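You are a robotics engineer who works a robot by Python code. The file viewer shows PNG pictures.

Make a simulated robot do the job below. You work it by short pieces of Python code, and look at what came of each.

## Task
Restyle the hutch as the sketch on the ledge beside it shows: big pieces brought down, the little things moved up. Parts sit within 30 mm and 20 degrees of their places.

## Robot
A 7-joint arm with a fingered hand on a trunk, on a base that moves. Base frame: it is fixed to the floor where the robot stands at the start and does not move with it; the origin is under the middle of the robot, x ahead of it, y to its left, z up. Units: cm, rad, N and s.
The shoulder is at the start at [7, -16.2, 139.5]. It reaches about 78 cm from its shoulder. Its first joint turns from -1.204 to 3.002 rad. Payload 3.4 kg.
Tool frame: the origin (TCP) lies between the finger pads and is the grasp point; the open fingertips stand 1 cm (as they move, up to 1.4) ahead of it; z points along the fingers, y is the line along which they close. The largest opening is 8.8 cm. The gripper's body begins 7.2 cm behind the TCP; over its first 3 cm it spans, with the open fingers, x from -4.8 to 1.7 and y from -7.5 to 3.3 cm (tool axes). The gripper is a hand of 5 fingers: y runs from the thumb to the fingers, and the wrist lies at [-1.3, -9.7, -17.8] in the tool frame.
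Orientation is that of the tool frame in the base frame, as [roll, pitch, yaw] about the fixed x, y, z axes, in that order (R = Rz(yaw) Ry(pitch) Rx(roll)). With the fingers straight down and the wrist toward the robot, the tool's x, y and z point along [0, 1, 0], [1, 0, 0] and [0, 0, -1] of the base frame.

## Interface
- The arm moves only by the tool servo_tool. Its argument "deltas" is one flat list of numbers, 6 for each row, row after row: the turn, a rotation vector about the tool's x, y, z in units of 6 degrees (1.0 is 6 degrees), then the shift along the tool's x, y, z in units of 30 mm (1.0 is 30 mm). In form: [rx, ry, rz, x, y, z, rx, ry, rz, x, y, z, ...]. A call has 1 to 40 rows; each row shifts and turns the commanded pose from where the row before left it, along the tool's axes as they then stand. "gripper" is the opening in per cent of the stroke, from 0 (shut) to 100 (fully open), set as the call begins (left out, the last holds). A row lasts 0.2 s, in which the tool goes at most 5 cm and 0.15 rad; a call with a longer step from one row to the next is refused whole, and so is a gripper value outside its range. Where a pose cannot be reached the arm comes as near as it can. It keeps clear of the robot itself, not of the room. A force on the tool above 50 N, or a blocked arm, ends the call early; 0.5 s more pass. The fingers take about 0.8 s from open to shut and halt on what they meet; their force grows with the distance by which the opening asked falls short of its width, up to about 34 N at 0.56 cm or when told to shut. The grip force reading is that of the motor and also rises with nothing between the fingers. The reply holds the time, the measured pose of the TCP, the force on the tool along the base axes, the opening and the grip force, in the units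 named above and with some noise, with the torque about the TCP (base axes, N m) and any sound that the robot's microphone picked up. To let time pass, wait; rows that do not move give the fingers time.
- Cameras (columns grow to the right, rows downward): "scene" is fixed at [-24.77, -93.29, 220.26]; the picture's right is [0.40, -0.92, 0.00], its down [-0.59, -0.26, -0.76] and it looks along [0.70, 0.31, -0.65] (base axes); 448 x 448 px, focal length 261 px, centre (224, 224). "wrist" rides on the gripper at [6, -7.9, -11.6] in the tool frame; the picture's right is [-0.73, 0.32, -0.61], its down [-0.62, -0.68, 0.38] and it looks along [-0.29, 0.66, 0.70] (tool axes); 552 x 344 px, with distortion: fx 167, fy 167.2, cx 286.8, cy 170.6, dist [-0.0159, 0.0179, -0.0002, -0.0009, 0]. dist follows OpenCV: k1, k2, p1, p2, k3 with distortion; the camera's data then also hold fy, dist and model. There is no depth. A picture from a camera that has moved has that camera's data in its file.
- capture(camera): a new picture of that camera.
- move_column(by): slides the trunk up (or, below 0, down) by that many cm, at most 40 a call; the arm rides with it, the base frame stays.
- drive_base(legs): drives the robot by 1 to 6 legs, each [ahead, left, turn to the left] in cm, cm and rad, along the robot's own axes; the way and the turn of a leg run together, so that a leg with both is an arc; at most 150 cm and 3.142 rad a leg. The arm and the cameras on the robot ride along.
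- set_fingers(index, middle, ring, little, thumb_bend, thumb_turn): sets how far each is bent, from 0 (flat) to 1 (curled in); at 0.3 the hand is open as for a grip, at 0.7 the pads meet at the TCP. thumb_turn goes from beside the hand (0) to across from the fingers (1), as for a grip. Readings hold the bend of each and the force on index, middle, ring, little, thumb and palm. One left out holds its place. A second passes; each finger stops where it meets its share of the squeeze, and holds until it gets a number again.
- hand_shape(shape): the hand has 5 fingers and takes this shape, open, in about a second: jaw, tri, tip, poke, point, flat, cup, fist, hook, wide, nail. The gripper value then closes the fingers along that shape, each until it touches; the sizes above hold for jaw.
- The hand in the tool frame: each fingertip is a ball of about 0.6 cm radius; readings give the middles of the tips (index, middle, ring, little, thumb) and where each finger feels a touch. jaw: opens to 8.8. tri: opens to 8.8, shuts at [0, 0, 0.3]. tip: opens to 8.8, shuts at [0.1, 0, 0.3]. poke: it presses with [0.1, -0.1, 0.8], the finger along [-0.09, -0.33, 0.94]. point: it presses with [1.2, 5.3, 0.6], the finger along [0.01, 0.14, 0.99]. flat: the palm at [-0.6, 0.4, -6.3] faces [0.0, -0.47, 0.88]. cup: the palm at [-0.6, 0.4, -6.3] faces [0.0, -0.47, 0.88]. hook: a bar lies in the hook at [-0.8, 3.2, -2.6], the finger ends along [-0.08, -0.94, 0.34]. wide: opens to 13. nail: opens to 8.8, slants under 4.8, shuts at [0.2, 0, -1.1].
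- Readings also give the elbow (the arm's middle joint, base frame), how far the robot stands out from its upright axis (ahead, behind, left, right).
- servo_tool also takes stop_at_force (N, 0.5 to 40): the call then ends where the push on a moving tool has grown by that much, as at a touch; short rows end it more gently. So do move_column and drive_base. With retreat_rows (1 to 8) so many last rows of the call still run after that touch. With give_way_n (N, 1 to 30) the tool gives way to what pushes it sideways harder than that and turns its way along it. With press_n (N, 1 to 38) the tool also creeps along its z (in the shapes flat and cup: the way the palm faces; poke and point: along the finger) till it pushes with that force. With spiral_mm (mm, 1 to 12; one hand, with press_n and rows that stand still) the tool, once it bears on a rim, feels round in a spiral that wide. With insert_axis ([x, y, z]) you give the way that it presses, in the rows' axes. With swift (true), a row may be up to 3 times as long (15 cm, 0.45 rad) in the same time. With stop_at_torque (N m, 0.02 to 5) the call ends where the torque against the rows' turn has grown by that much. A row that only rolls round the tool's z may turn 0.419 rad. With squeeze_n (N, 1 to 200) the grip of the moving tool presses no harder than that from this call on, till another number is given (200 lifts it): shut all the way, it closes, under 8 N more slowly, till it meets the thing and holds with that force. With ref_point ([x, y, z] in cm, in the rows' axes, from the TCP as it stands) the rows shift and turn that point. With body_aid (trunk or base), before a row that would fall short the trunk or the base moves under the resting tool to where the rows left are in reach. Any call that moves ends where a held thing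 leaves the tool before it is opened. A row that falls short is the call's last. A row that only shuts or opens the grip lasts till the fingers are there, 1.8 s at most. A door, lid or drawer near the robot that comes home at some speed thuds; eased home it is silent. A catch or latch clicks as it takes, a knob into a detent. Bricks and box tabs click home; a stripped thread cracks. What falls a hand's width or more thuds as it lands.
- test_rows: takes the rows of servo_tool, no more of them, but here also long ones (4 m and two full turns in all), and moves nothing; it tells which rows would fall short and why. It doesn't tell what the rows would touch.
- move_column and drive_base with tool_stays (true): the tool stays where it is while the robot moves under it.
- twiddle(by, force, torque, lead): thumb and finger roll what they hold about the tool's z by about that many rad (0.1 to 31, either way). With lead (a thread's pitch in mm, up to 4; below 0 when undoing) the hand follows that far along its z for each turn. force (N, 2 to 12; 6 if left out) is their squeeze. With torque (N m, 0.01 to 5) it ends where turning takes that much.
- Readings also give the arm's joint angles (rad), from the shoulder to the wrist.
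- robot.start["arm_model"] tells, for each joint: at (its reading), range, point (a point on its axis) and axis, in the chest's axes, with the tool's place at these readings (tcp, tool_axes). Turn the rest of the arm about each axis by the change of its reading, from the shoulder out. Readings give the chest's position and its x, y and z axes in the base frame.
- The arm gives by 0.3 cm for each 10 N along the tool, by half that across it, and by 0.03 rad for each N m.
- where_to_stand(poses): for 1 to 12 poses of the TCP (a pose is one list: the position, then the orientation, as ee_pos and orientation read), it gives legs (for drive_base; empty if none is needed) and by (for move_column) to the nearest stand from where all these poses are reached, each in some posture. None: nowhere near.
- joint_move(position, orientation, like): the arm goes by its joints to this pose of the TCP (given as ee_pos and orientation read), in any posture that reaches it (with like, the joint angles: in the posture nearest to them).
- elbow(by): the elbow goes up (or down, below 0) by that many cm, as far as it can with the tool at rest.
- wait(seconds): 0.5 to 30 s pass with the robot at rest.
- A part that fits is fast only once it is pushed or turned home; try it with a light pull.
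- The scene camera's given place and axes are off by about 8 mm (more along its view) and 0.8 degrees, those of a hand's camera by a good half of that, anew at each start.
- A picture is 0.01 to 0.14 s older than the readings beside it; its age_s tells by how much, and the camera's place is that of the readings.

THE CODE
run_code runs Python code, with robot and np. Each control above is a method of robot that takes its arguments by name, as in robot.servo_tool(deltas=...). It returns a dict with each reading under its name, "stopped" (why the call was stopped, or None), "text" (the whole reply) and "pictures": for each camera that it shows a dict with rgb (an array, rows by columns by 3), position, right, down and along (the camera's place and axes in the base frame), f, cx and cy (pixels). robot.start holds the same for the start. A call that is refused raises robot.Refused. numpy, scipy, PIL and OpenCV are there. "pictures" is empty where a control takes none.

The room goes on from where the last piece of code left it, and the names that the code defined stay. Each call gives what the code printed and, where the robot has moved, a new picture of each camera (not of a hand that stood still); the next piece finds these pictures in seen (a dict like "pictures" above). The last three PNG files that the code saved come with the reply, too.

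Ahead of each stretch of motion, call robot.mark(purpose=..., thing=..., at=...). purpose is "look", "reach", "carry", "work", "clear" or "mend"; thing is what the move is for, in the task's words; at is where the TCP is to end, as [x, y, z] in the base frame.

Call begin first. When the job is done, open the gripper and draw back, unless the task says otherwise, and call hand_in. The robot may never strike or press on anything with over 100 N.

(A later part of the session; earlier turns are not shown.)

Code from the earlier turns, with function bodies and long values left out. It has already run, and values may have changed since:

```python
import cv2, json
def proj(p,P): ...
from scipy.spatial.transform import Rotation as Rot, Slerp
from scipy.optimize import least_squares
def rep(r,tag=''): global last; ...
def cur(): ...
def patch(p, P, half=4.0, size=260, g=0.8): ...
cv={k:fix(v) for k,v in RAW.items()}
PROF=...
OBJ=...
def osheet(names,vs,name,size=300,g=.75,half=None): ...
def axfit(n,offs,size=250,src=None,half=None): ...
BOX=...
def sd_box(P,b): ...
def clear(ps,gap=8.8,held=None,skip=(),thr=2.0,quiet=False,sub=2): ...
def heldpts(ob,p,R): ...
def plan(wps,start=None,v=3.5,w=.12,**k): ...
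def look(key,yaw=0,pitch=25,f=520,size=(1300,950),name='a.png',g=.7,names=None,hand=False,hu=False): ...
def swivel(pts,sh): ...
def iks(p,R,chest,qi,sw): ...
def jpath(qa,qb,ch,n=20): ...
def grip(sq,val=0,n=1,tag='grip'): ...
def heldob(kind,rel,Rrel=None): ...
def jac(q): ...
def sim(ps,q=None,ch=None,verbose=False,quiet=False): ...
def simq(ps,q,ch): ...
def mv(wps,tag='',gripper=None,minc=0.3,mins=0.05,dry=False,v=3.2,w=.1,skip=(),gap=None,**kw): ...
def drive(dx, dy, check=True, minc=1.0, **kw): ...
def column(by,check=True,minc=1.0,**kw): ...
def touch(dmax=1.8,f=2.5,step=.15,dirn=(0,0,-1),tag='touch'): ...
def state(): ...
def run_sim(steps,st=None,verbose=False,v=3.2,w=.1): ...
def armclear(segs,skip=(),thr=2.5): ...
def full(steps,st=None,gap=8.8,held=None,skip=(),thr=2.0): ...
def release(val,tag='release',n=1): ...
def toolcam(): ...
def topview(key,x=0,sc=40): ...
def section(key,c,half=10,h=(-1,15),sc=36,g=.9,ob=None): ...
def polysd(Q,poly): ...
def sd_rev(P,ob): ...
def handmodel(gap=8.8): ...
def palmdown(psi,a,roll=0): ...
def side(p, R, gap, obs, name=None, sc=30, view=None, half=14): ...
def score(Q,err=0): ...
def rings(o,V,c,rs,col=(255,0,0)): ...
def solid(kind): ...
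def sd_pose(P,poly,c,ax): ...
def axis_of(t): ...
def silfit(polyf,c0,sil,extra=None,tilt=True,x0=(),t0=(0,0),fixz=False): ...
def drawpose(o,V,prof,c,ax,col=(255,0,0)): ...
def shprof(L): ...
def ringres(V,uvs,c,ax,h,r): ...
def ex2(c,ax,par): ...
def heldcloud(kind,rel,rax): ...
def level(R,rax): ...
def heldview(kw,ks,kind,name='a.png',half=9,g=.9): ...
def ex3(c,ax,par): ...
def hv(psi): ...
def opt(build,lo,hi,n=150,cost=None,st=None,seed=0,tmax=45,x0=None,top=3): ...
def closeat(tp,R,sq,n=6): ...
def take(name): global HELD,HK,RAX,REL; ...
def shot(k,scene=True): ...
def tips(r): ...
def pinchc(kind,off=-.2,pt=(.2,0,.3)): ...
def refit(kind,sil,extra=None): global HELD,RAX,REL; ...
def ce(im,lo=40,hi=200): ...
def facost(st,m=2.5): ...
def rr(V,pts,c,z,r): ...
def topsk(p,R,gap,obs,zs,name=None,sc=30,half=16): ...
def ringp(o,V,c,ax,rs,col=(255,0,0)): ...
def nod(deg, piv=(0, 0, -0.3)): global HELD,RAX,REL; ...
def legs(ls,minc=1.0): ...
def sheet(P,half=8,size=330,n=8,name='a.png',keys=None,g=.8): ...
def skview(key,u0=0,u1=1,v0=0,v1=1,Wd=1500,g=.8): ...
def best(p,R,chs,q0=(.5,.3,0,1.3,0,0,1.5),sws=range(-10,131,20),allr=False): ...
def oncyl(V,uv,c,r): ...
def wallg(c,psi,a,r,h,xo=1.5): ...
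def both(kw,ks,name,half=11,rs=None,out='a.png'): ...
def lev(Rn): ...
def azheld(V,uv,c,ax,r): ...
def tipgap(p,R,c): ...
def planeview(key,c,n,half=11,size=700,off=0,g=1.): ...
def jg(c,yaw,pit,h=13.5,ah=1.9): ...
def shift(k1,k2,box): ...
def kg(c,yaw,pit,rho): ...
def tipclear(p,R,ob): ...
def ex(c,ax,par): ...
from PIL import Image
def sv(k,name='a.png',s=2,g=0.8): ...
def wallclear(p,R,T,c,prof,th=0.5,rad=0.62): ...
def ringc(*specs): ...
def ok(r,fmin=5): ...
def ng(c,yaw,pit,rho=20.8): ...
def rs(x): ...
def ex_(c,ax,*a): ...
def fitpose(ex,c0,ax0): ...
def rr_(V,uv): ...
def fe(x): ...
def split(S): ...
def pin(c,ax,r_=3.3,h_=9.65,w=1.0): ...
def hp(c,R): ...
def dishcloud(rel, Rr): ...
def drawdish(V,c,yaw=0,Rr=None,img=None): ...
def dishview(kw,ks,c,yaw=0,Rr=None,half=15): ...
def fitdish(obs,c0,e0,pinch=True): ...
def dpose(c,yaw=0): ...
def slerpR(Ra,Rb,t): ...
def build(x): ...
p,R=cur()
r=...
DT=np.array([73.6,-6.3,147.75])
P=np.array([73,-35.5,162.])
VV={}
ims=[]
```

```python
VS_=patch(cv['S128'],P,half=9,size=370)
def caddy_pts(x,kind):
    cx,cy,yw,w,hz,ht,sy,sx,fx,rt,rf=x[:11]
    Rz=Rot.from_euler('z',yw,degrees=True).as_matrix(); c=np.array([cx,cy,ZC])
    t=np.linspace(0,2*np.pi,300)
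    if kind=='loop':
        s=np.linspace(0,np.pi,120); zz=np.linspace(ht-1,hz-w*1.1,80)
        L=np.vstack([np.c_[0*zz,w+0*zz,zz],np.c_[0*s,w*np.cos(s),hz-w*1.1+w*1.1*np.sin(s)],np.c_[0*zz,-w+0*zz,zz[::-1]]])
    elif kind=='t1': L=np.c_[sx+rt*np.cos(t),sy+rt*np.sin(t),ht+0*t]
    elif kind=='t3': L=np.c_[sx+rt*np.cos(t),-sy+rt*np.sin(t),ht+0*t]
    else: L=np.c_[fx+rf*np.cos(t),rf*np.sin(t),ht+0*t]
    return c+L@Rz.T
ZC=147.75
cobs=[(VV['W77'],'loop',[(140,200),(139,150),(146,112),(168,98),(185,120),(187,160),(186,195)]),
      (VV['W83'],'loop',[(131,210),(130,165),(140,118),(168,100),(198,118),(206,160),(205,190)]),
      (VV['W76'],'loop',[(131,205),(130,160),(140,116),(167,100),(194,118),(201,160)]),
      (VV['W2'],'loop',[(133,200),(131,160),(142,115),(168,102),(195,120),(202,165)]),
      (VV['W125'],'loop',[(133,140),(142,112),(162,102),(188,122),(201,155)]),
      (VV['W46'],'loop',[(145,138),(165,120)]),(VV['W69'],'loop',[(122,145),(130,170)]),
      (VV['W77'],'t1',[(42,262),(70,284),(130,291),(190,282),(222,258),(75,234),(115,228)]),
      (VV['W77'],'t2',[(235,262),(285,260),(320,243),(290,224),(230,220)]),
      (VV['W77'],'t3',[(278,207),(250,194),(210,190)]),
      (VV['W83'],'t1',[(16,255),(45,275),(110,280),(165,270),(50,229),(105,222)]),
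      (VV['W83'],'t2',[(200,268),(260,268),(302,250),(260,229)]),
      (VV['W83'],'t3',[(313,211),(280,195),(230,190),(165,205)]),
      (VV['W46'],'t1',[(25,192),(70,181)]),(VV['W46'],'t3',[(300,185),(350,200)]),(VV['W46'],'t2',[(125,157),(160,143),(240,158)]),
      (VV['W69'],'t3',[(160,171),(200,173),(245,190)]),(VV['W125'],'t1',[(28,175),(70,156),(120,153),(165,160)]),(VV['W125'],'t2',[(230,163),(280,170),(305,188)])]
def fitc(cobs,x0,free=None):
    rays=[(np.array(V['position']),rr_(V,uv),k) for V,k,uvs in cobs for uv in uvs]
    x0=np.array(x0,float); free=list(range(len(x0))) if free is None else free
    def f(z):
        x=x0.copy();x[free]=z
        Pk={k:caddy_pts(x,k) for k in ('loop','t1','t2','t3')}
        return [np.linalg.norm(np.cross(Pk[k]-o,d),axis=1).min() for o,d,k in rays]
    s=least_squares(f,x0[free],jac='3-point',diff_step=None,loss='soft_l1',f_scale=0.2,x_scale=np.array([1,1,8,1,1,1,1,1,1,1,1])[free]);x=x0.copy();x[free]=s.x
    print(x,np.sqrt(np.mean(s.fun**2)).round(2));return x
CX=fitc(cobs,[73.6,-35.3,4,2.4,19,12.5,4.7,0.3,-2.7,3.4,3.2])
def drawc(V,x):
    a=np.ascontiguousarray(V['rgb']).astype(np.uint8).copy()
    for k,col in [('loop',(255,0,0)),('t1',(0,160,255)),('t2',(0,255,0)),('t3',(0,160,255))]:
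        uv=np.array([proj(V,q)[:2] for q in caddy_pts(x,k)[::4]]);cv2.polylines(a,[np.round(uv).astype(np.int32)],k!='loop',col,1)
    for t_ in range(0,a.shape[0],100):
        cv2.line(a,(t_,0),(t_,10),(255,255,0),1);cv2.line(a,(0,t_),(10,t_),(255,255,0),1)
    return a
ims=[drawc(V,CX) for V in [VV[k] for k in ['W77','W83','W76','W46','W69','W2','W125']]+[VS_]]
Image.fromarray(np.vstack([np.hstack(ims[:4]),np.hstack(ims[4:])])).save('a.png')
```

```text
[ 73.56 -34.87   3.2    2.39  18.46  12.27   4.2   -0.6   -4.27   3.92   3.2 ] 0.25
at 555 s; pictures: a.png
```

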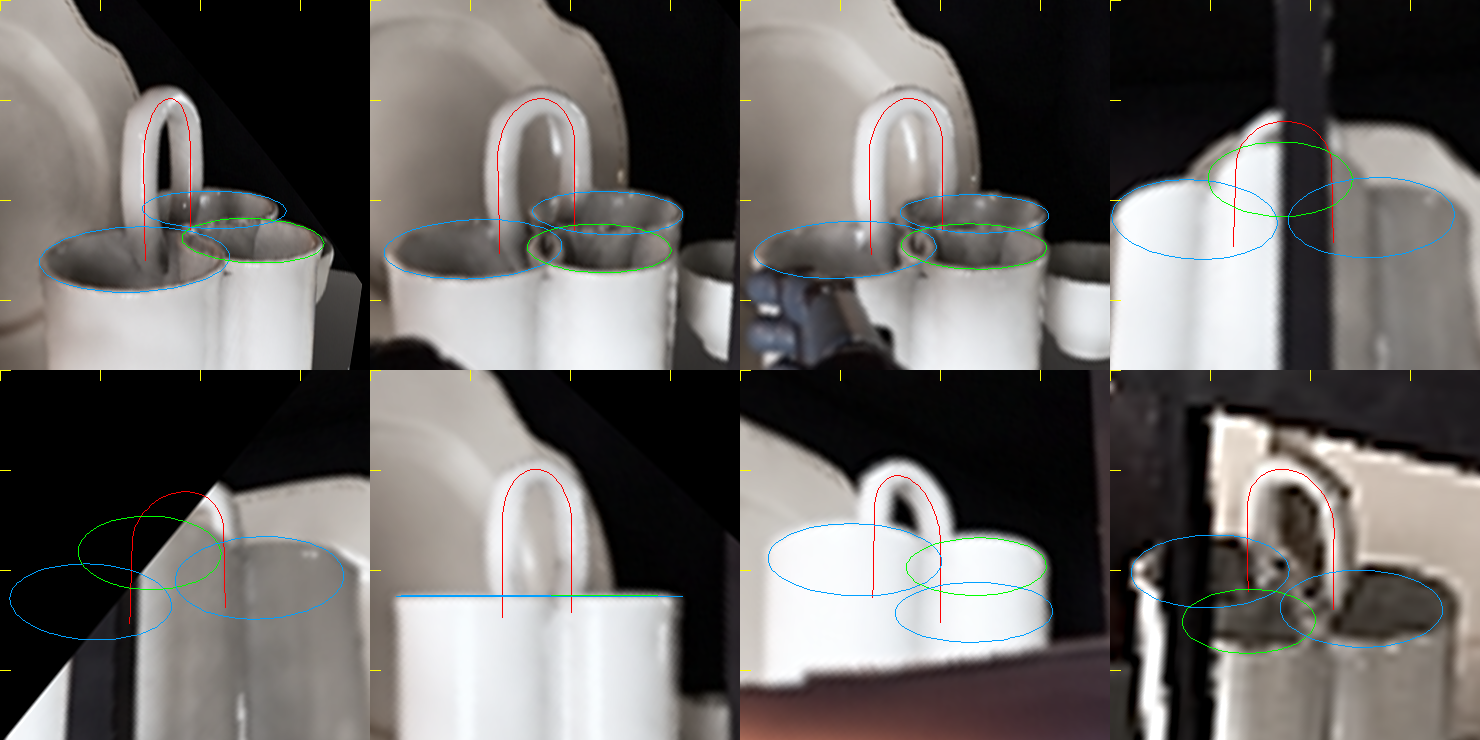

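```python
def caddy_cloud(x):
    cx,cy,yw=x[:3]; Rz=Rot.from_euler('z',yw,degrees=True).as_matrix()
    t=np.linspace(0,2*np.pi,20,endpoint=False);Pp=[]
    for (ax_,ay_,r_) in [(x[7],x[6],x[9]),(x[7],-x[6],x[9]),(x[8],0,x[10])]:
        for h in (0,4,8,x[5]): Pp.append(np.c_[ax_+r_*np.cos(t),ay_+r_*np.sin(t),h+0*t])
    Pp.append(np.array([[0,0,x[4]+0.7],[0,3.1,16],[0,-3.1,16]]))
    return np.vstack(Pp)
CL=caddy_cloud(CX)
PROF['tubeb']=[(0,3.7),(12.3,3.92)];PROF['tubes']=[(0,3.0),(12.3,3.2)]
def setcaddy(x,z):
    Rz=Rot.from_euler('z',x[2],degrees=True).as_matrix();c=np.array([x[0],x[1],z])
    for n,k,o in [('t1','tubeb',(x[7],x[6],0)),('t3','tubeb',(x[7],-x[6],0)),('t2','tubes',(x[8],0,0))]: OBJ[n]=(k,*(c+Rz@np.array(o)))
    BOX['chandle']=(x[0]-1,x[0]+1,x[1]-3.1,x[1]+3.1,z+12,z+19.2)
setcaddy(CX,147.75)
AP_=np.array([CX[0],CX[1],147.75+CX[4]])
p0,R0=cur()
def build(x):
    psi,a,sx,sy,ps2,dz=x
    Rg=palmdown(psi,a); d=hv(psi); g=AP_+1.5*d+[0,0,-0.3]
    l=g+[0,0,1.6]; R2=palmdown(ps2,a)
    gs=np.array([sx,sy,83.9+18.46-0.2])+1.5*hv(ps2)
    S=[('arm',[(np.array([61,-16,163.]),palmdown(psi+12,a-8)),(g-7*d,Rg),(g,Rg,1)]),
       ('arm',[(l,Rg,1),(l+[-2.5,5.7,0],Rg),(l+[-6.4,8,0],Rg),(l+[-14,12,0],Rg),(np.array([gs[0],gs[1]-6,gs[2]+3-dz]),R2)]),('base',(0,0,dz)),
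       ('arm',[(gs+[0,0,1.5],R2),(gs,R2,1)])]
    return S
x=[-28,75,51,6,0,-40]
S=build(x)
full(S[:1],gap=4.4,skip=('chandle',),thr=3)
o=run_sim(split(S),state(),True)
```

```text
arm {'lim': 0.05, 'j': 4.0, 'sig': 0.0, 'j2': 0.69, 'j6': 0.21, 'j4': 0.09, 'step': 1.36} err 2.0 step 1.36 end [ 2.1   0.4   2.12  0.09 -1.19  0.21 -1.11] sw 45
score -3.03 {'lim': 0.05, 'j': 4.0, 'sig': 0.0, 'j2': 0.69, 'j6': 0.21, 'j4': 0.09, 'step': 1.36}
clear(23 rows): [(0.5, 'postR', 'palm', 22), (2.3, 'o:t1', 'thumb', 22), (2.3, 'o:t2', 'thumb', 22), (2.4, 'o:t3', 'thumb', 22)]
forearm: []
 arm {'lim': 0.29, 'j': 6.0, 'sig': 7.82, 'j2': 0.69, 'j6': -1.05, 'j4': 1.06, 'step': 0.12} err 0 step 0.12 end [ 1.38  0.69 -0.62  1.62  0.05 -1.05  0.75] sw 46
 arm {'lim': 0.36, 'j': 6.0, 'sig': 4.64, 'j2': 0.69, 'j6': -0.37, 'j4': 0.69, 'step': 0.18} err 0 step 0.18 end [ 1.61  0.56 -0.56  0.69 -0.33 -0.37  0.84] sw 32
 arm {'lim': 0.16, 'j': 4.0, 'sig': 0.0, 'j2': 0.62, 'j6': -0.08, 'j4': 0.19, 'step': 0.8} err 2.0 step 0.8 end [ 1.89  0.62 -0.66  0.39 -1.51 -0.08  1.96] sw 29
 arm {'lim': -0.1, 'j': 7.0, 'sig': 0.17, 'j2': 0.62, 'j6': -0.08, 'j4': 0.06, 'step': 1.14} err 2.0 step 1.14 end [ 1.95  0.51 -1.03  0.14 -1.7  -0.13  2.5 ] sw -131
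 arm {'lim': 0.1, 'j': 4.0, 'sig': 0.17, 'j2': 0.51, 'j6': 0.17, 'j4': 0.14, 'step': 2.96} err 2.0 step 2.96 end [ 2.01  0.28  2.14  0.15 -1.29  0.17 -1.02] sw 49
 arm {'lim': 0.1, 'j': 5.0, 'sig': 0.07, 'j2': 0.28, 'j6': 0.37, 'j4': 0.15, 'step': 1.49} err 2.0 step 1.49 end [ 2.11 -0.05  2.03  0.84 -2.77  0.37  0.57] sw -124
 arm {'lim': -0.09, 'j': 5.0, 'sig': 5.3, 'j2': -0.05, 'j6': 0.64, 'j4': 0.84, 'step': 0.2} err 0 step 0.2 end [ 2.33 -0.31  2.13  1.45 -2.95  0.64  0.69] sw -128
 arm {'lim': -0.41, 'j': 2.0, 'sig': 10.06, 'j2': -0.31, 'j6': 1.48, 'j4': 1.45, 'step': 0.11} err 0 step 0.11 end [ 2.17 -0.81  2.51  2.19 -2.67  1.48  0.86] sw -124
 arm {'lim': -0.58, 'j': 2.0, 'sig': 11.45, 'j2': -0.81, 'j6': 1.48, 'j4': 2.13, 'step': 0.06} err 0 step 0.06 end [ 2.2  -0.98  2.62  2.13 -2.51  1.33  0.77] sw -123
 arm {'lim': -0.58, 'j': 2.0, 'sig': 11.45, 'j2': -0.97, 'j6': 1.37, 'j4': 2.12, 'step': 0.02} err 0 step 0.02 end [ 2.16 -0.97  2.62  2.12 -2.48  1.37  0.76] sw -124
at 555 s; pictures: none, as the robot has not moved
```

```python
def build(x):
    bx,by,psi,a,sx,sy,ps2,b2x,b2y=x; dz=-40
    Rg=palmdown(psi,a); d=hv(psi); g=AP_+1.5*d+[0,0,-0.3]
    l=g+[0,0,1.6]; R2=palmdown(ps2,a)
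    gs=np.array([sx,sy,83.9+18.46-0.2])+1.5*hv(ps2)
    pre=g-9*d
    S=[('arm',[(pre-[bx,by,0],Rg)]),('base',(bx,by,0)),('arm',[(g,Rg,1)]),
       ('arm',[(l,Rg,1),(l+[-2.5,5.7,0],Rg),(l+[-6.4,8,0],Rg),(l+[-14,12,0],Rg)]),('base',(b2x,b2y,0)),('base',(0,0,dz)),
       ('arm',[(gs+[0,0,12],R2),(gs+[0,0,1.5],R2),(gs,R2,1)])]
    return S
res=opt(build,[5,-14,-32,72,48,4,-20,-14,0],[15,6,-30,78,53,10,15,-7,25],n=150,tmax=80)
```

```text
0.178 [ 14.7   2.7 -30.1  78.   49.7   6.4   1.8 -13.9  16.5] 0.18 {'lim': 0.18, 'j': 6.0, 'sig': 7.82, 'j2': 1.05, 'j6': -0.49, 'j4': 1.06, 'step': 0.15} [ 0.28  0.76 -0.12  2.16 -0.46 -0.49  1.16]
0.178 [ 15.    3.2 -30.   77.6  48.8   5.5  -4.2 -14.   14.3] 0.18 {'lim': 0.19, 'j': 6.0, 'sig': 7.82, 'j2': 1.06, 'j6': -0.51, 'j4': 1.06, 'step': 0.15} [ 0.31  0.81 -0.25  2.24 -0.6  -0.73  1.24]
0.176 [ 13.7   1.9 -30.1  78.   50.    5.3  -3.  -13.5  13.4] 0.18 {'lim': 0.18, 'j': 6.0, 'sig': 7.82, 'j2': 1.0, 'j6': -0.51, 'j4': 1.06, 'step': 0.15} [ 0.4   0.75 -0.33  2.18 -0.62 -0.71  1.22]
150 tries
at 555 s; pictures: none, as the robot has not moved
```

```python
def build(x):
    bx,by,psi,a,sx,sy,ps2,b2x,b2y=x; dz=-40
    Rg=palmdown(psi,a); d=hv(psi); g=AP_+1.5*d+[0,0,-0.3]
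    l=g+[0,0,1.6]; R2=palmdown(ps2,a)
    gs=np.array([sx,sy,83.9+18.46-0.2])+1.5*hv(ps2)
    S=[('arm',[(np.array([60,-12,161.]),palmdown(-5,60)),(np.array([52,-23,g[2]]),Rg)]),('base',(bx,by,0)),('arm',[(g-7*d,Rg),(g,Rg,1)]),
       ('arm',[(l,Rg,1),(l+[-2.5,5.7,0],Rg),(l+[-6.4,8,0],Rg),(l+[-12,11,0],Rg)]),('base',(b2x,b2y,0)),('base',(0,0,dz)),
       ('arm',[(gs+[0,0,12],R2),(gs+[0,0,1.5],R2),(gs,R2,1)])]
    return S
x=[12,0,-31,77,50,6,0,-12,15]
S=build(x)
full(S[:3],gap=4.4,skip=('chandle',),thr=3)
o=run_sim(split(S),state(),True)
Rg=palmdown(-31,77);g=AP_+1.5*hv(-31)+[0,0,-0.3]
im=topsk(g,Rg,4.4,[OBJ['t1'],OBJ['t2'],OBJ['t3']],[160],sc=22,half=20)
try: Image.fromarray(np.asarray(im)).save('a.png')
except Exception as e: print(e)
```

```text
arm {'lim': 0.19, 'j': 6.0, 'sig': 7.82, 'j2': 0.88, 'j6': -1.07, 'j4': 1.06, 'step': 0.13} err 0 step 0.13 end [ 1.29  0.88 -0.54  1.9  -0.15 -1.23  0.8 ] sw 48
 arm {'lim': 0.19, 'j': 6.0, 'sig': 8.31, 'j2': 0.92, 'j6': -0.55, 'j4': 1.08, 'step': 0.11} err 0 step 0.11 end [ 1.46  0.77 -0.55  1.08 -0.21 -0.55  0.82] sw 38
score 0.19 {'lim': 0.19, 'j': 6.0, 'sig': 7.82, 'j2': 0.92, 'j6': -0.55, 'j4': 1.06, 'step': 0.13}
clear(13 rows): []
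clear(6 rows): []
clear(13 rows): [(1.1, 'postR', 'palm', 12), (2.2, 'o:t1', 'thumb', 12), (2.2, 'o:t2', 'wrist', 12), (2.3, 'o:t3', 'thumb', 12)]
forearm: []
 arm {'lim': 0.29, 'j': 6.0, 'sig': 7.82, 'j2': 0.71, 'j6': -1.07, 'j4': 1.06, 'step': 0.12} err 0 step 0.12 end [ 1.38  0.71 -0.6   1.69  0.32 -1.08  0.66] sw 46
 arm {'lim': 0.19, 'j': 6.0, 'sig': 11.96, 'j2': 0.88, 'j6': -1.08, 'j4': 1.69, 'step': 0.08} err 0 step 0.08 end [ 1.29  0.88 -0.53  1.9  -0.15 -1.23  0.8 ] sw 48
 arm {'lim': 0.19, 'j': 6.0, 'sig': 11.0, 'j2': 0.92, 'j6': -0.84, 'j4': 1.53, 'step': 0.1} err 0 step 0.1 end [ 1.31  0.92 -0.52  1.53 -0.12 -0.84  0.82] sw 44
 arm {'lim': 0.57, 'j': 6.0, 'sig': 8.31, 'j2': 0.92, 'j6': -0.55, 'j4': 1.08, 'step': 0.07} err 0 step 0.07 end [ 1.46  0.77 -0.55  1.08 -0.21 -0.55  0.82] sw 38
 arm {'lim': 0.86, 'j': 6.0, 'sig': 8.25, 'j2': 0.77, 'j6': -0.55, 'j4': 1.04, 'step': 0.02} err 0 step 0.02 end [ 1.51  0.76 -0.57  1.04 -0.18 -0.55  0.78] sw 38
 arm {'lim': 0.61, 'j': 6.0, 'sig': 8.25, 'j2': 0.78, 'j6': -0.55, 'j4': 1.04, 'step': 0.12} err 0 step 0.12 end [ 1.42  0.78 -0.56  1.36 -0.19 -0.81  0.8 ] sw 41
 arm {'lim': 0.43, 'j': 6.0, 'sig': 11.01, 'j2': 0.85, 'j6': -0.81, 'j4': 1.36, 'step': 0.09} err 0 step 0.09 end [ 1.36  0.85 -0.54  1.6  -0.14 -0.98  0.78] sw 44
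 arm {'lim': 0.2, 'j': 6.0, 'sig': 12.41, 'j2': 0.92, 'j6': -0.98, 'j4': 1.6, 'step': 0.11} err 0 step 0.11 end [ 1.32  0.92 -0.51  1.89 -0.08 -1.21  0.77] sw 47
 arm {'lim': 0.2, 'j': 6.0, 'sig': 10.5, 'j2': 0.94, 'j6': -0.92, 'j4': 1.89, 'step': 0.07} err 0 step 0.07 end [ 0.88  0.89 -0.49  2.2  -0.15 -0.92  1.07] sw 54
 arm {'lim': 0.3, 'j': 4.0, 'sig': 8.93, 'j2': 0.89, 'j6': -0.75, 'j4': 2.19, 'step': 0.1} err 0 step 0.1 end [ 0.5   0.83 -0.41  2.19 -0.54 -0.75  1.26] sw 53
 arm {'lim': 0.33, 'j': 4.0, 'sig': 8.64, 'j2': 0.83, 'j6': -0.72, 'j4': 2.17, 'step': 0.02} err 0 step 0.02 end [ 0.45  0.81 -0.4   2.17 -0.6  -0.72  1.29] sw 52
at 555 s; pictures: a.png
```

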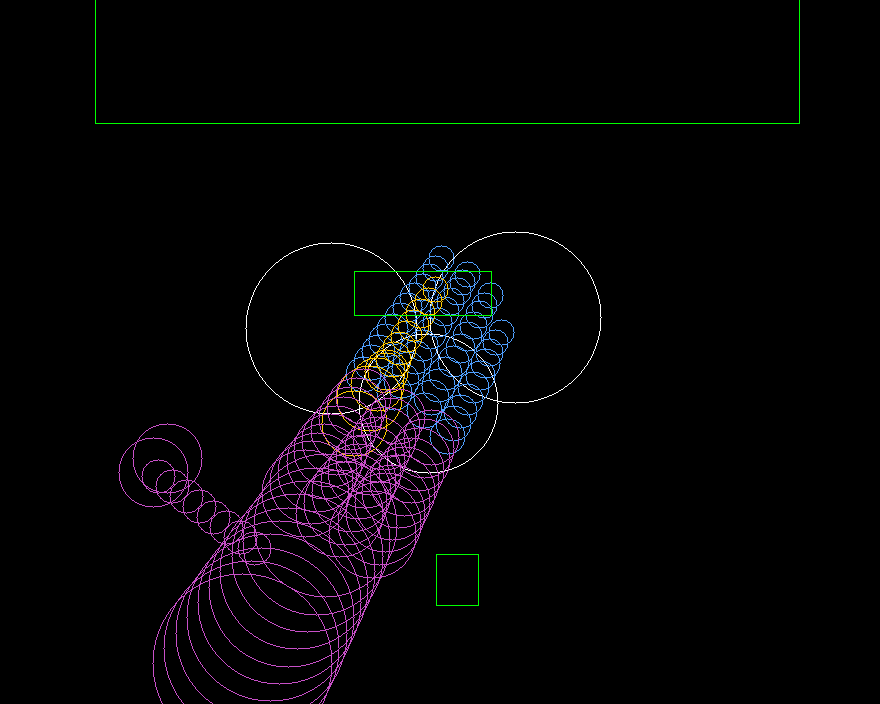

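```python
robot.mark(purpose='reach',thing='utensil caddy',at=[float(v) for v in g])
r=mv(S[0][1],'turn',gripper=50)
if r['stopped'] is None:
    r=legs([(11,0)])
    if r['stopped'] is None:
        r=mv([(g-6.5*hv(-31),Rg,2.2)],'pre')
shot(129)
def cview(kw,ks,x,half=9,z=None):
    P=np.array([x[0],x[1],ZC+15]);Vs_=[patch(cv[k],P,half=half,size=750) for k in (kw,ks)]
    Image.fromarray(np.hstack([drawc(V,x) for V in Vs_])).save('a.png');return Vs_
Vw,Vs=cview('W129','S129',CX);tips(r)
```

```text
clear(13 rows): []
  joints 0.19 {'lim': 0.19, 'j': 6.0, 'sig': 7.82, 'j2': 0.88, 'j6': -1.07, 'j4': 1.06, 'step': 0.13} step 0.13
turn t 558.6 pos [52.08, -23.03, 165.84] F [-0.8, -0.2, -0.7] M [0.03, 0.01, 0.01] gap 4.23 ff [0.0, 0.0, 0.1, 0.1, 0.0, 0.1] q [1.299, 0.869, -0.534, 1.897, -0.145, -1.227, 0.785] elb [22.51, -26.54, 140.97] base [-5.08, 12.12, -0.006] chz 144.43  
clear(7 rows): []
drive t 560.5 pos [62.9, -23.13, 165.84] F [-0.8, -0.4, -0.2] M [0.0, -0.01, 0.02] gap 4.23 ff [0.0, 0.0, 0.0, 0.1, 0.1, 0.1] q [1.299, 0.869, -0.534, 1.897, -0.145, -1.227, 0.785] elb [33.45, -26.49, 141.01] base [5.66, 12.45, -0.004] chz 144.33  
clear(7 rows): []
  joints 0.19 {'lim': 0.19, 'j': 6.0, 'sig': 10.77, 'j2': 0.9, 'j6': -0.8, 'j4': 1.45, 'step': 0.09} step 0.09
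pre t 562.5 pos [69.34, -32.36, 166.03] F [0.7, -0.1, 1.3] M [0.01, 0.02, 0.0] gap 4.23 ff [0.0, 0.1, 0.0, 0.0, 0.1, 0.0] q [1.347, 0.859, -0.508, 1.436, -0.129, -0.796, 0.78] elb [33.53, -26.5, 141.92] base [5.66, 12.45, -0.004] chz 144.33  
   [[0.46, 2.84, 0.37], [-0.97, 2.76, 0.39], [-2.29, 2.89, -0.03], [-3.56, 3.0, -0.99], [-0.16, -2.84, 0.29]] None mean None gf 0.1
at 562 s; pictures: scene, wrist, a.png
```

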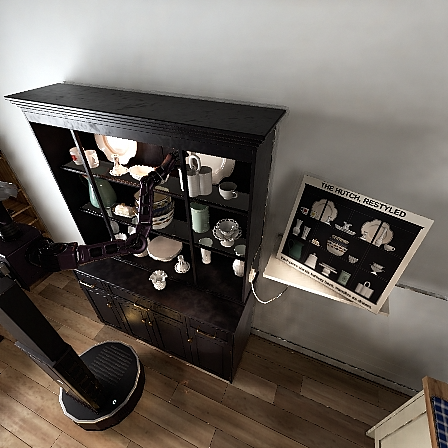

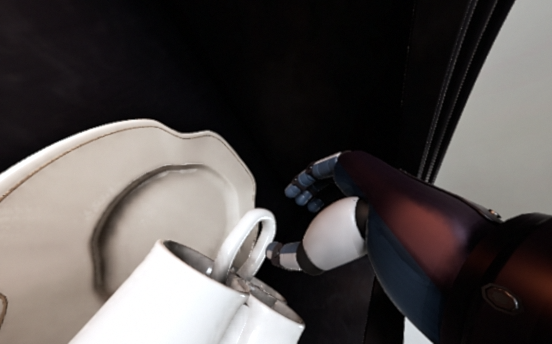

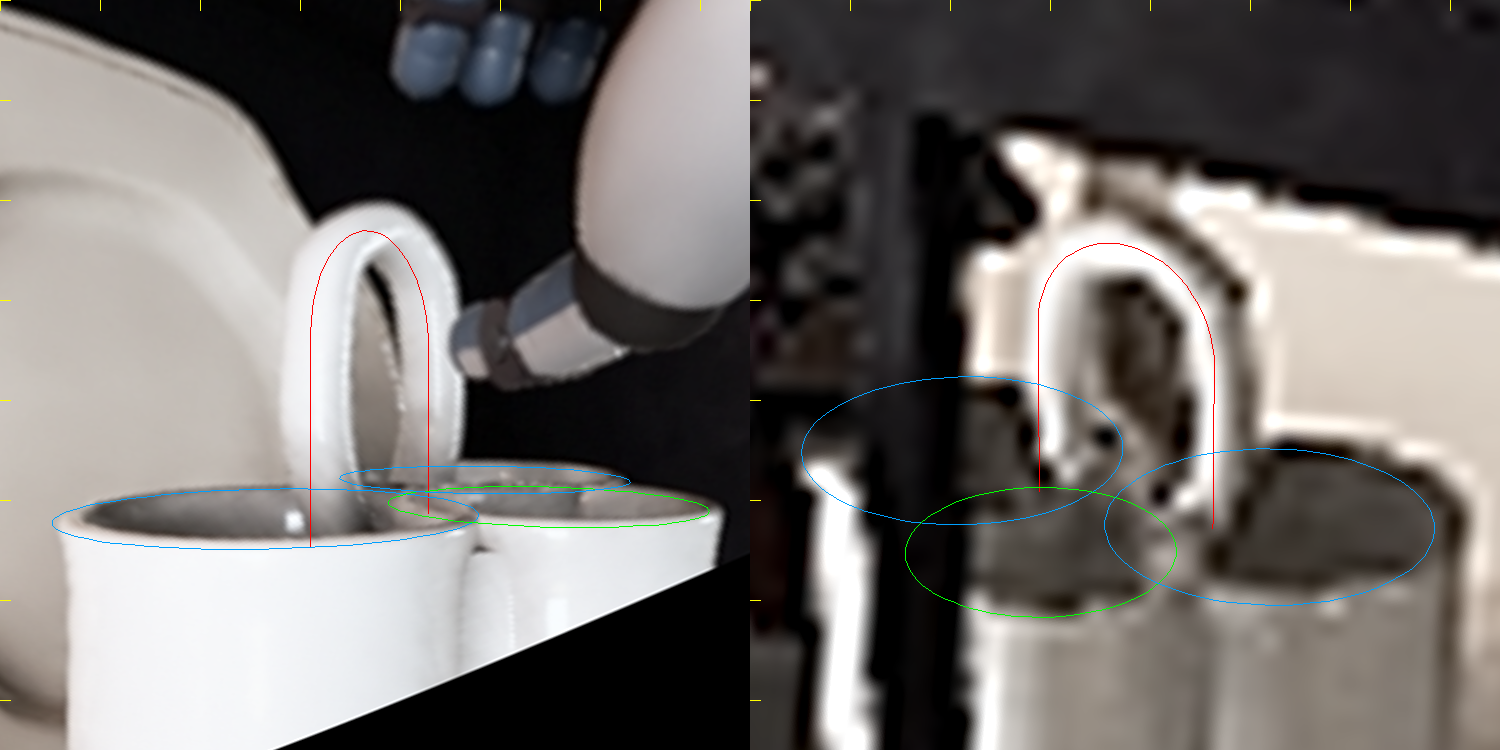

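```python
CX[0],CX[1]=73.45,-34.95; setcaddy(CX,147.75)
AP_=np.array([CX[0],CX[1],147.75+CX[4]])
g=AP_+1.5*hv(-31)+[0,0,-0.3]
r=mv([(g,Rg,0.5)],'through',skip=('chandle',),stop_at_force=3,gap=4.3);tips(r)
shot(130);Vw,Vs=cview('W130','S130',CX)
```

```text
clear(15 rows): [(0.9, 'postR', 'palm', 14)]
  joints 0.29 {'lim': 0.62, 'j': 6.0, 'sig': 7.8, 'j2': 0.87, 'j6': -0.52, 'j4': 1.02, 'step': 0.04} step 0.04
through t 566.0 pos [74.69, -35.76, 165.77] F [0.0, 0.4, 0.0] M [0.04, 0.01, 0.01] gap 4.23 ff [0.1, 0.0, 0.0, 0.0, 0.1, 0.1] q [1.484, 0.728, -0.545, 1.011, -0.251, -0.52, 0.826] elb [36.44, -23.33, 144.69] base [5.66, 12.45, -0.004] chz 144.31  
   [[0.46, 2.84, 0.37], [-0.97, 2.76, 0.39], [-2.29, 2.89, -0.03], [-3.56, 3.0, -0.99], [-0.16, -2.84, 0.29]] None mean None gf 0.1
at 566 s; pictures: scene, wrist, a.png
```

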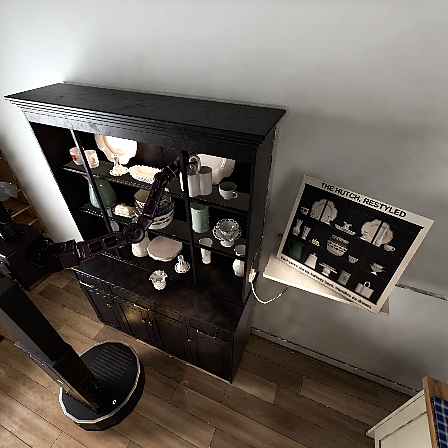

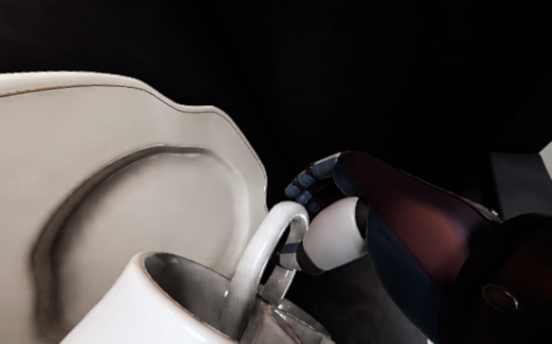

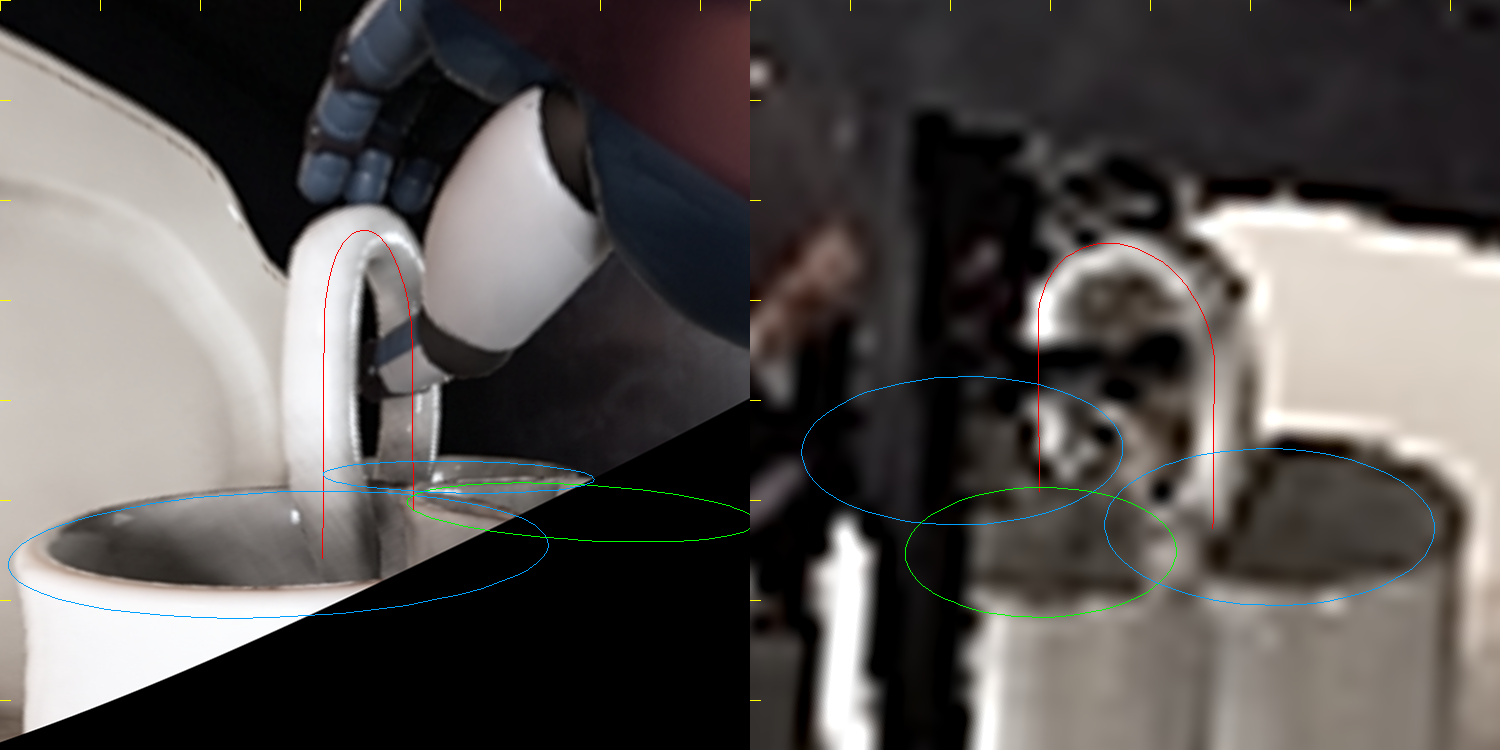

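```python
r=closeat(g+[0,0,0.1],Rg,20,n=7);r=grip(20,n=2)
shot(131);Vw,Vs=cview('W131','S131',CX)
```

```text
close t 568.0 pos [75.0, -35.79, 165.77] F [-0.6, -1.1, -0.8] M [-0.1, -0.02, 0.07] gap 0.05 ff [1.8, 3.1, 2.4, 0.1, 15.3, 0.1] q [1.487, 0.731, -0.548, 1.007, -0.243, -0.504, 0.82] elb [36.54, -23.33, 144.71] base [5.66, 12.45, -0.004] chz 144.24  
   [[0.51, 0.26, 0.27], [-0.88, 0.46, 0.26], [-2.37, 0.1, -0.04], [-3.54, 0.22, -0.97], [0.01, -0.29, 0.2]] [[0.53, 0.66, -1.12], [-0.95, 0.26, -0.03], [-2.12, -0.19, -0.09], None, [-0.02, -0.35, -0.37]] [0.22, -0.06, -0.07] 18.6
grip t 569.6 pos [74.94, -35.62, 166.0] F [1.1, -0.7, -0.7] M [-0.1, -0.1, 0.02] gap 0.02 ff [2.6, 4.5, 5.2, 0.0, 5.7, 0.0] q [1.485, 0.737, -0.548, 1.026, -0.236, -0.515, 0.815] elb [36.26, -23.5, 144.68] base [5.66, 12.45, -0.004] chz 144.24  
  gf 20.1 tips [[0.21, 0.26, 0.23], [-0.89, 0.34, 0.26], [-2.37, 0.1, -0.04], [-3.54, 0.22, -0.97], [-0.18, -0.31, -0.02]] [('touch', [[0.18, 0.71, -1.23], [-0.87, 0.14, -0.03], [-1.98, -0.13, -0.06], None, [0.27, -0.72, -1.92]])]
at 570 s; pictures: scene, wrist, a.png
```

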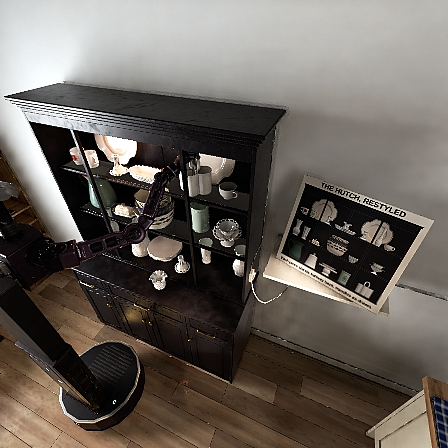

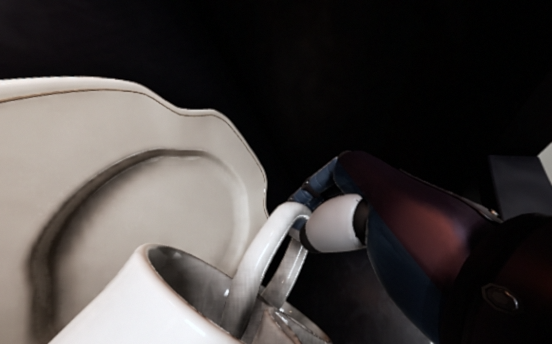

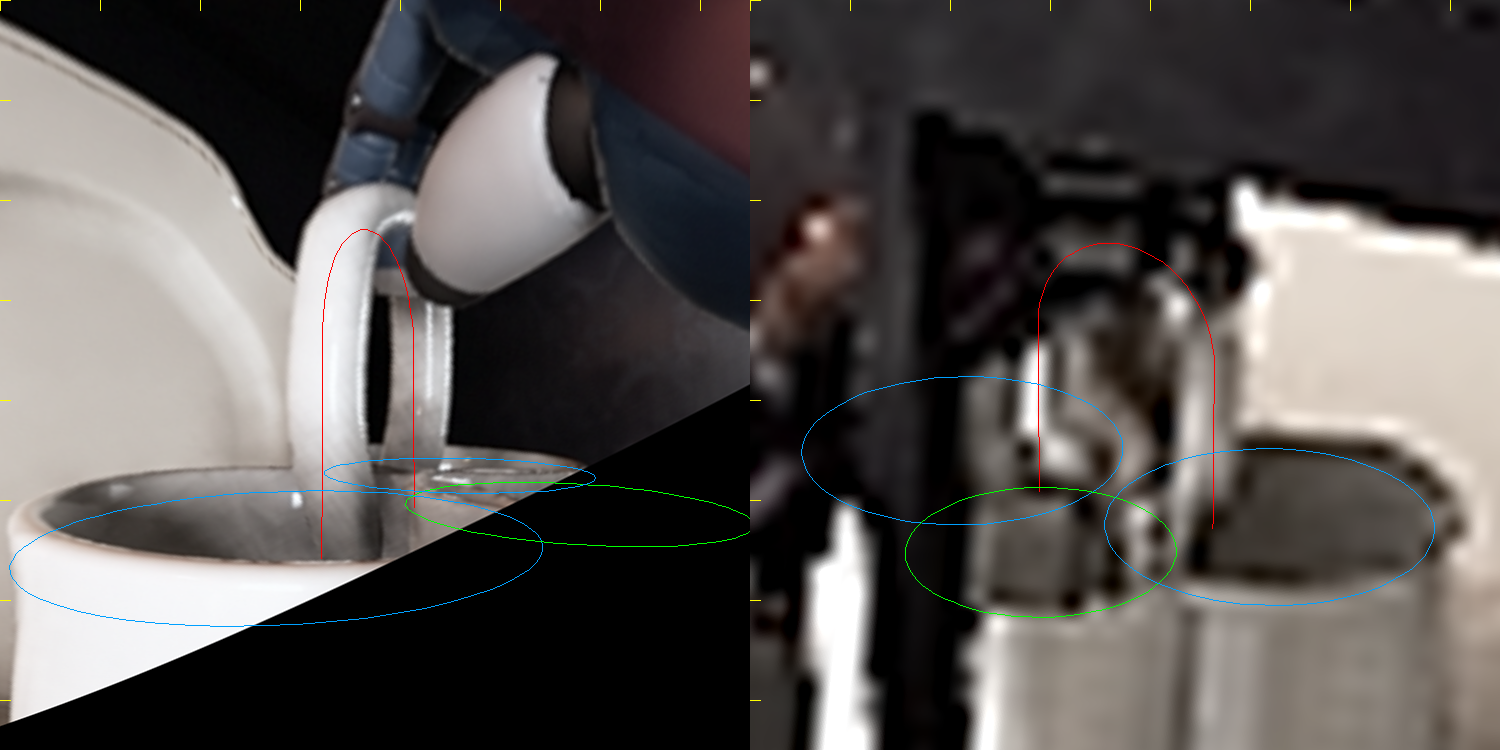

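```python
p,R=cur()
for n in ('t1','t2','t3'): OBJ.pop(n)
BOX.pop('chandle')
Rz=Rot.from_euler('z',CX[2],degrees=True).as_matrix()
HELD=(np.array([CX[0]-0.3,CX[1],147.9])+CL@Rz.T-p)@R; HK='caddy'
robot.mark(purpose='carry',thing='utensil caddy',at=[51.5,6,102.2])
r=mv([(p+[-0.3,0.3,1.7],R,0.35),(p+[-0.3,0.3,1.7],R)],'lift',minc=-1,gap=0.1);tips(r)
r=robot.wait(seconds=0.5);rep(r,'wait')
shot(132);ZC=149.2;Vw,Vs=cview('W132','S132',CX,half=12)
```

```text
clear(7 rows): [(0.1, 'top', 'HELD', 0), (1.1, 'postR', 'palm', 1)]
  joints 0.32 {'lim': 0.89, 'j': 6.0, 'sig': 7.67, 'j2': 0.74, 'j6': -0.51, 'j4': 1.0, 'step': 0.01} step 0.01
lift t 571.7 pos [74.28, -35.29, 167.96] F [0.2, -0.2, -8.7] M [-0.15, -0.1, -0.02] gap 0.02 ff [1.6, 3.7, 3.3, 0.0, 7.6, 0.1] q [1.536, 0.73, -0.569, 1.019, -0.187, -0.545, 0.768] elb [36.64, -23.54, 145.57] base [5.66, 12.45, -0.004] chz 144.24  
  off by [-0.36  0.03  0.26] 0.4
   [[0.13, 0.44, 0.14], [-0.9, 0.18, 0.18], [-2.34, -0.15, -0.16], [-3.54, 0.22, -0.97], [0.01, -0.29, 0.08]] [[0.1, 0.93, -1.15], [-0.84, 0.01, -0.11], [-1.94, -0.27, -0.27], None, [0.18, -0.76, -1.72]] mean None gf 19.6
wait t 572.2 pos [74.54, -35.21, 167.86] F [0.5, -0.6, -7.3] M [-0.15, -0.12, 0.04] gap 0.02 ff [0.9, 3.2, 1.7, 0.1, 7.6, 0.1] q [1.539, 0.728, -0.569, 1.011, -0.188, -0.539, 0.768] elb [36.77, -23.34, 145.84] base [5.66, 12.45, -0.004] chz 144.24
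at 572 s; pictures: scene, wrist, a.png
```

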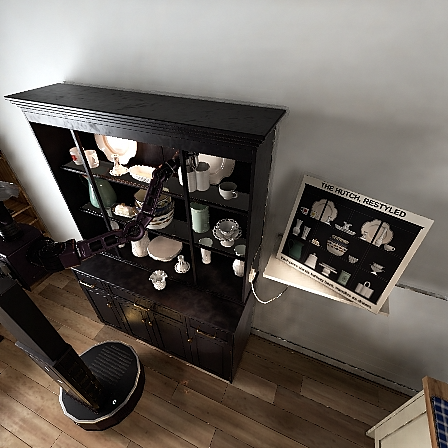

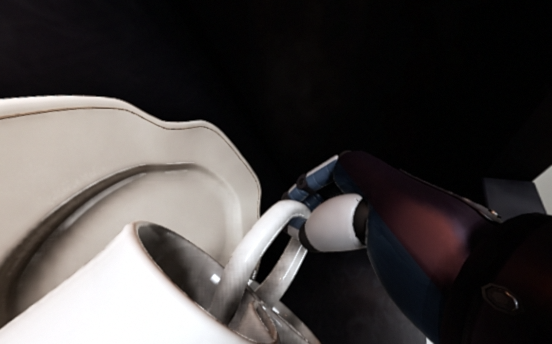

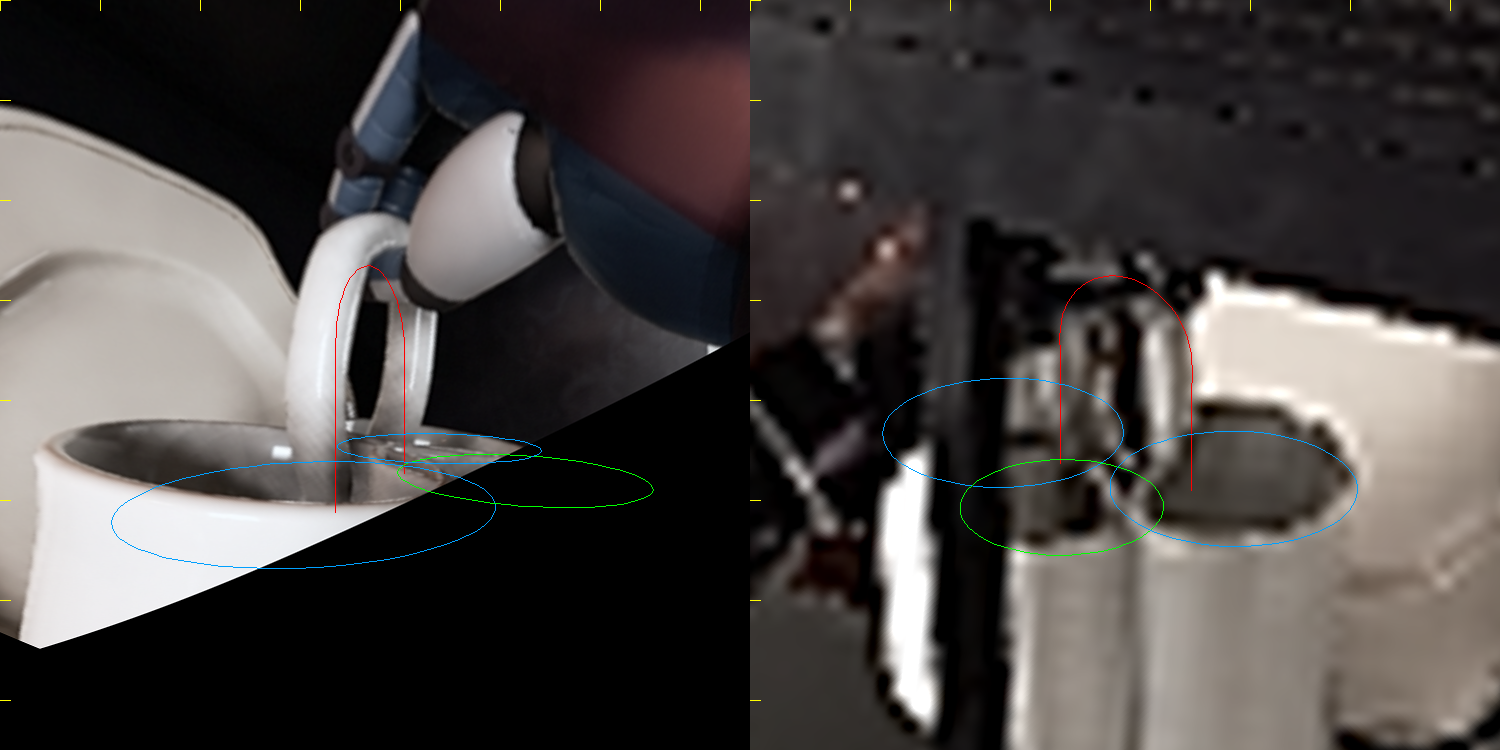

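```python
ZC=0.0; xl=CX.copy();xl[:3]=0; xl[9]=3.8; xl[6]=4.1
CM={k:caddy_pts(xl,k) for k in ('loop','t1','t2','t3')}
for k in ('t1','t2','t3'): CM[k+'b']=CM[k]*[1,1,0]+0
def drawc2(V,c,Rr):
    a=np.ascontiguousarray(V['rgb']).astype(np.uint8).copy()
    for k,Pk in CM.items():
        col={'l':(255,0,0)}.get(k[0],(0,255,0) if k[1]=='2' else (0,160,255))
        uv=np.array([proj(V,q)[:2] for q in c+Pk[::4]@Rr.T]);cv2.polylines(a,[np.round(uv).astype(np.int32)],k!='loop',col,1)
    for t_ in range(0,a.shape[0],100):
        cv2.line(a,(t_,0),(t_,10),(255,255,0),1);cv2.line(a,(0,t_),(10,t_),(255,255,0),1)
    return a
def cview2(kw,ks,c,Rr,half=13):
    P=c+Rr@np.array([-1,0,11.]);Vs_=[patch(cv[k],P,half=half,size=750) for k in (kw,ks)]
    Image.fromarray(np.hstack([drawc2(V,c,Rr) for V in Vs_])).save('a.png');return Vs_
def fitc2(obs,c0,e0,apex=None):
    rays=[(np.array(V['position']),rr_(V,uv),k,w) for V,k,uvs,w in obs for uv in uvs]
    def f(x):
        Rr=Rot.from_euler('xyz',x[3:6],degrees=True).as_matrix()
        Pk={k:x[:3]+P@Rr.T for k,P in CM.items()}
        out=[w*np.linalg.norm(np.cross(Pk[k]-o,d),axis=1).min() for o,d,k,w in rays]
        if apex is not None: out+=list(0.7*(x[:3]+Rr@np.array([0,0,CX[4]])-apex))
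        return out
    s=least_squares(f,list(c0)+list(e0),jac='3-point',x_scale=[1,1,1,5,5,5]);print(s.x,np.sqrt(np.mean(s.fun**2)).round(2))
    return s.x[:3],Rot.from_euler('xyz',s.x[3:6],degrees=True).as_matrix()
p,R=cur(); apx=p+R@np.array([0.1,0.15,-1.7])
obs=[(Vw,'loop',[(320,420),(318,370),(325,300),(345,250),(378,232),(410,370),(405,420)],1),
     (Vw,'t1',[(35,455),(80,428),(160,419),(250,422),(100,490),(200,508),(300,513),(390,503)],1),
     (Vs,'t3',[(470,402),(560,415),(605,465),(560,530),(480,542),(400,520)],0.5),(Vs,'t2',[(290,555),(350,540)],0.5)]
c,Rr=fitc2(obs,[74,-34,149.7],[0,-6,0],apx)
CREL=R.T@(c-p);CR=R.T@Rr;HELD=CREL+CL@CR.T
Vw,Vs=cview2('W132','S132',c,Rr); print('lowest',(p+HELD@R.T)[:,2].min())
```

```text
[ 75.45 -33.92 150.18   2.69  -8.03  -3.56] 0.18
lowest 149.11657547208722
at 572 s; pictures: a.png
```

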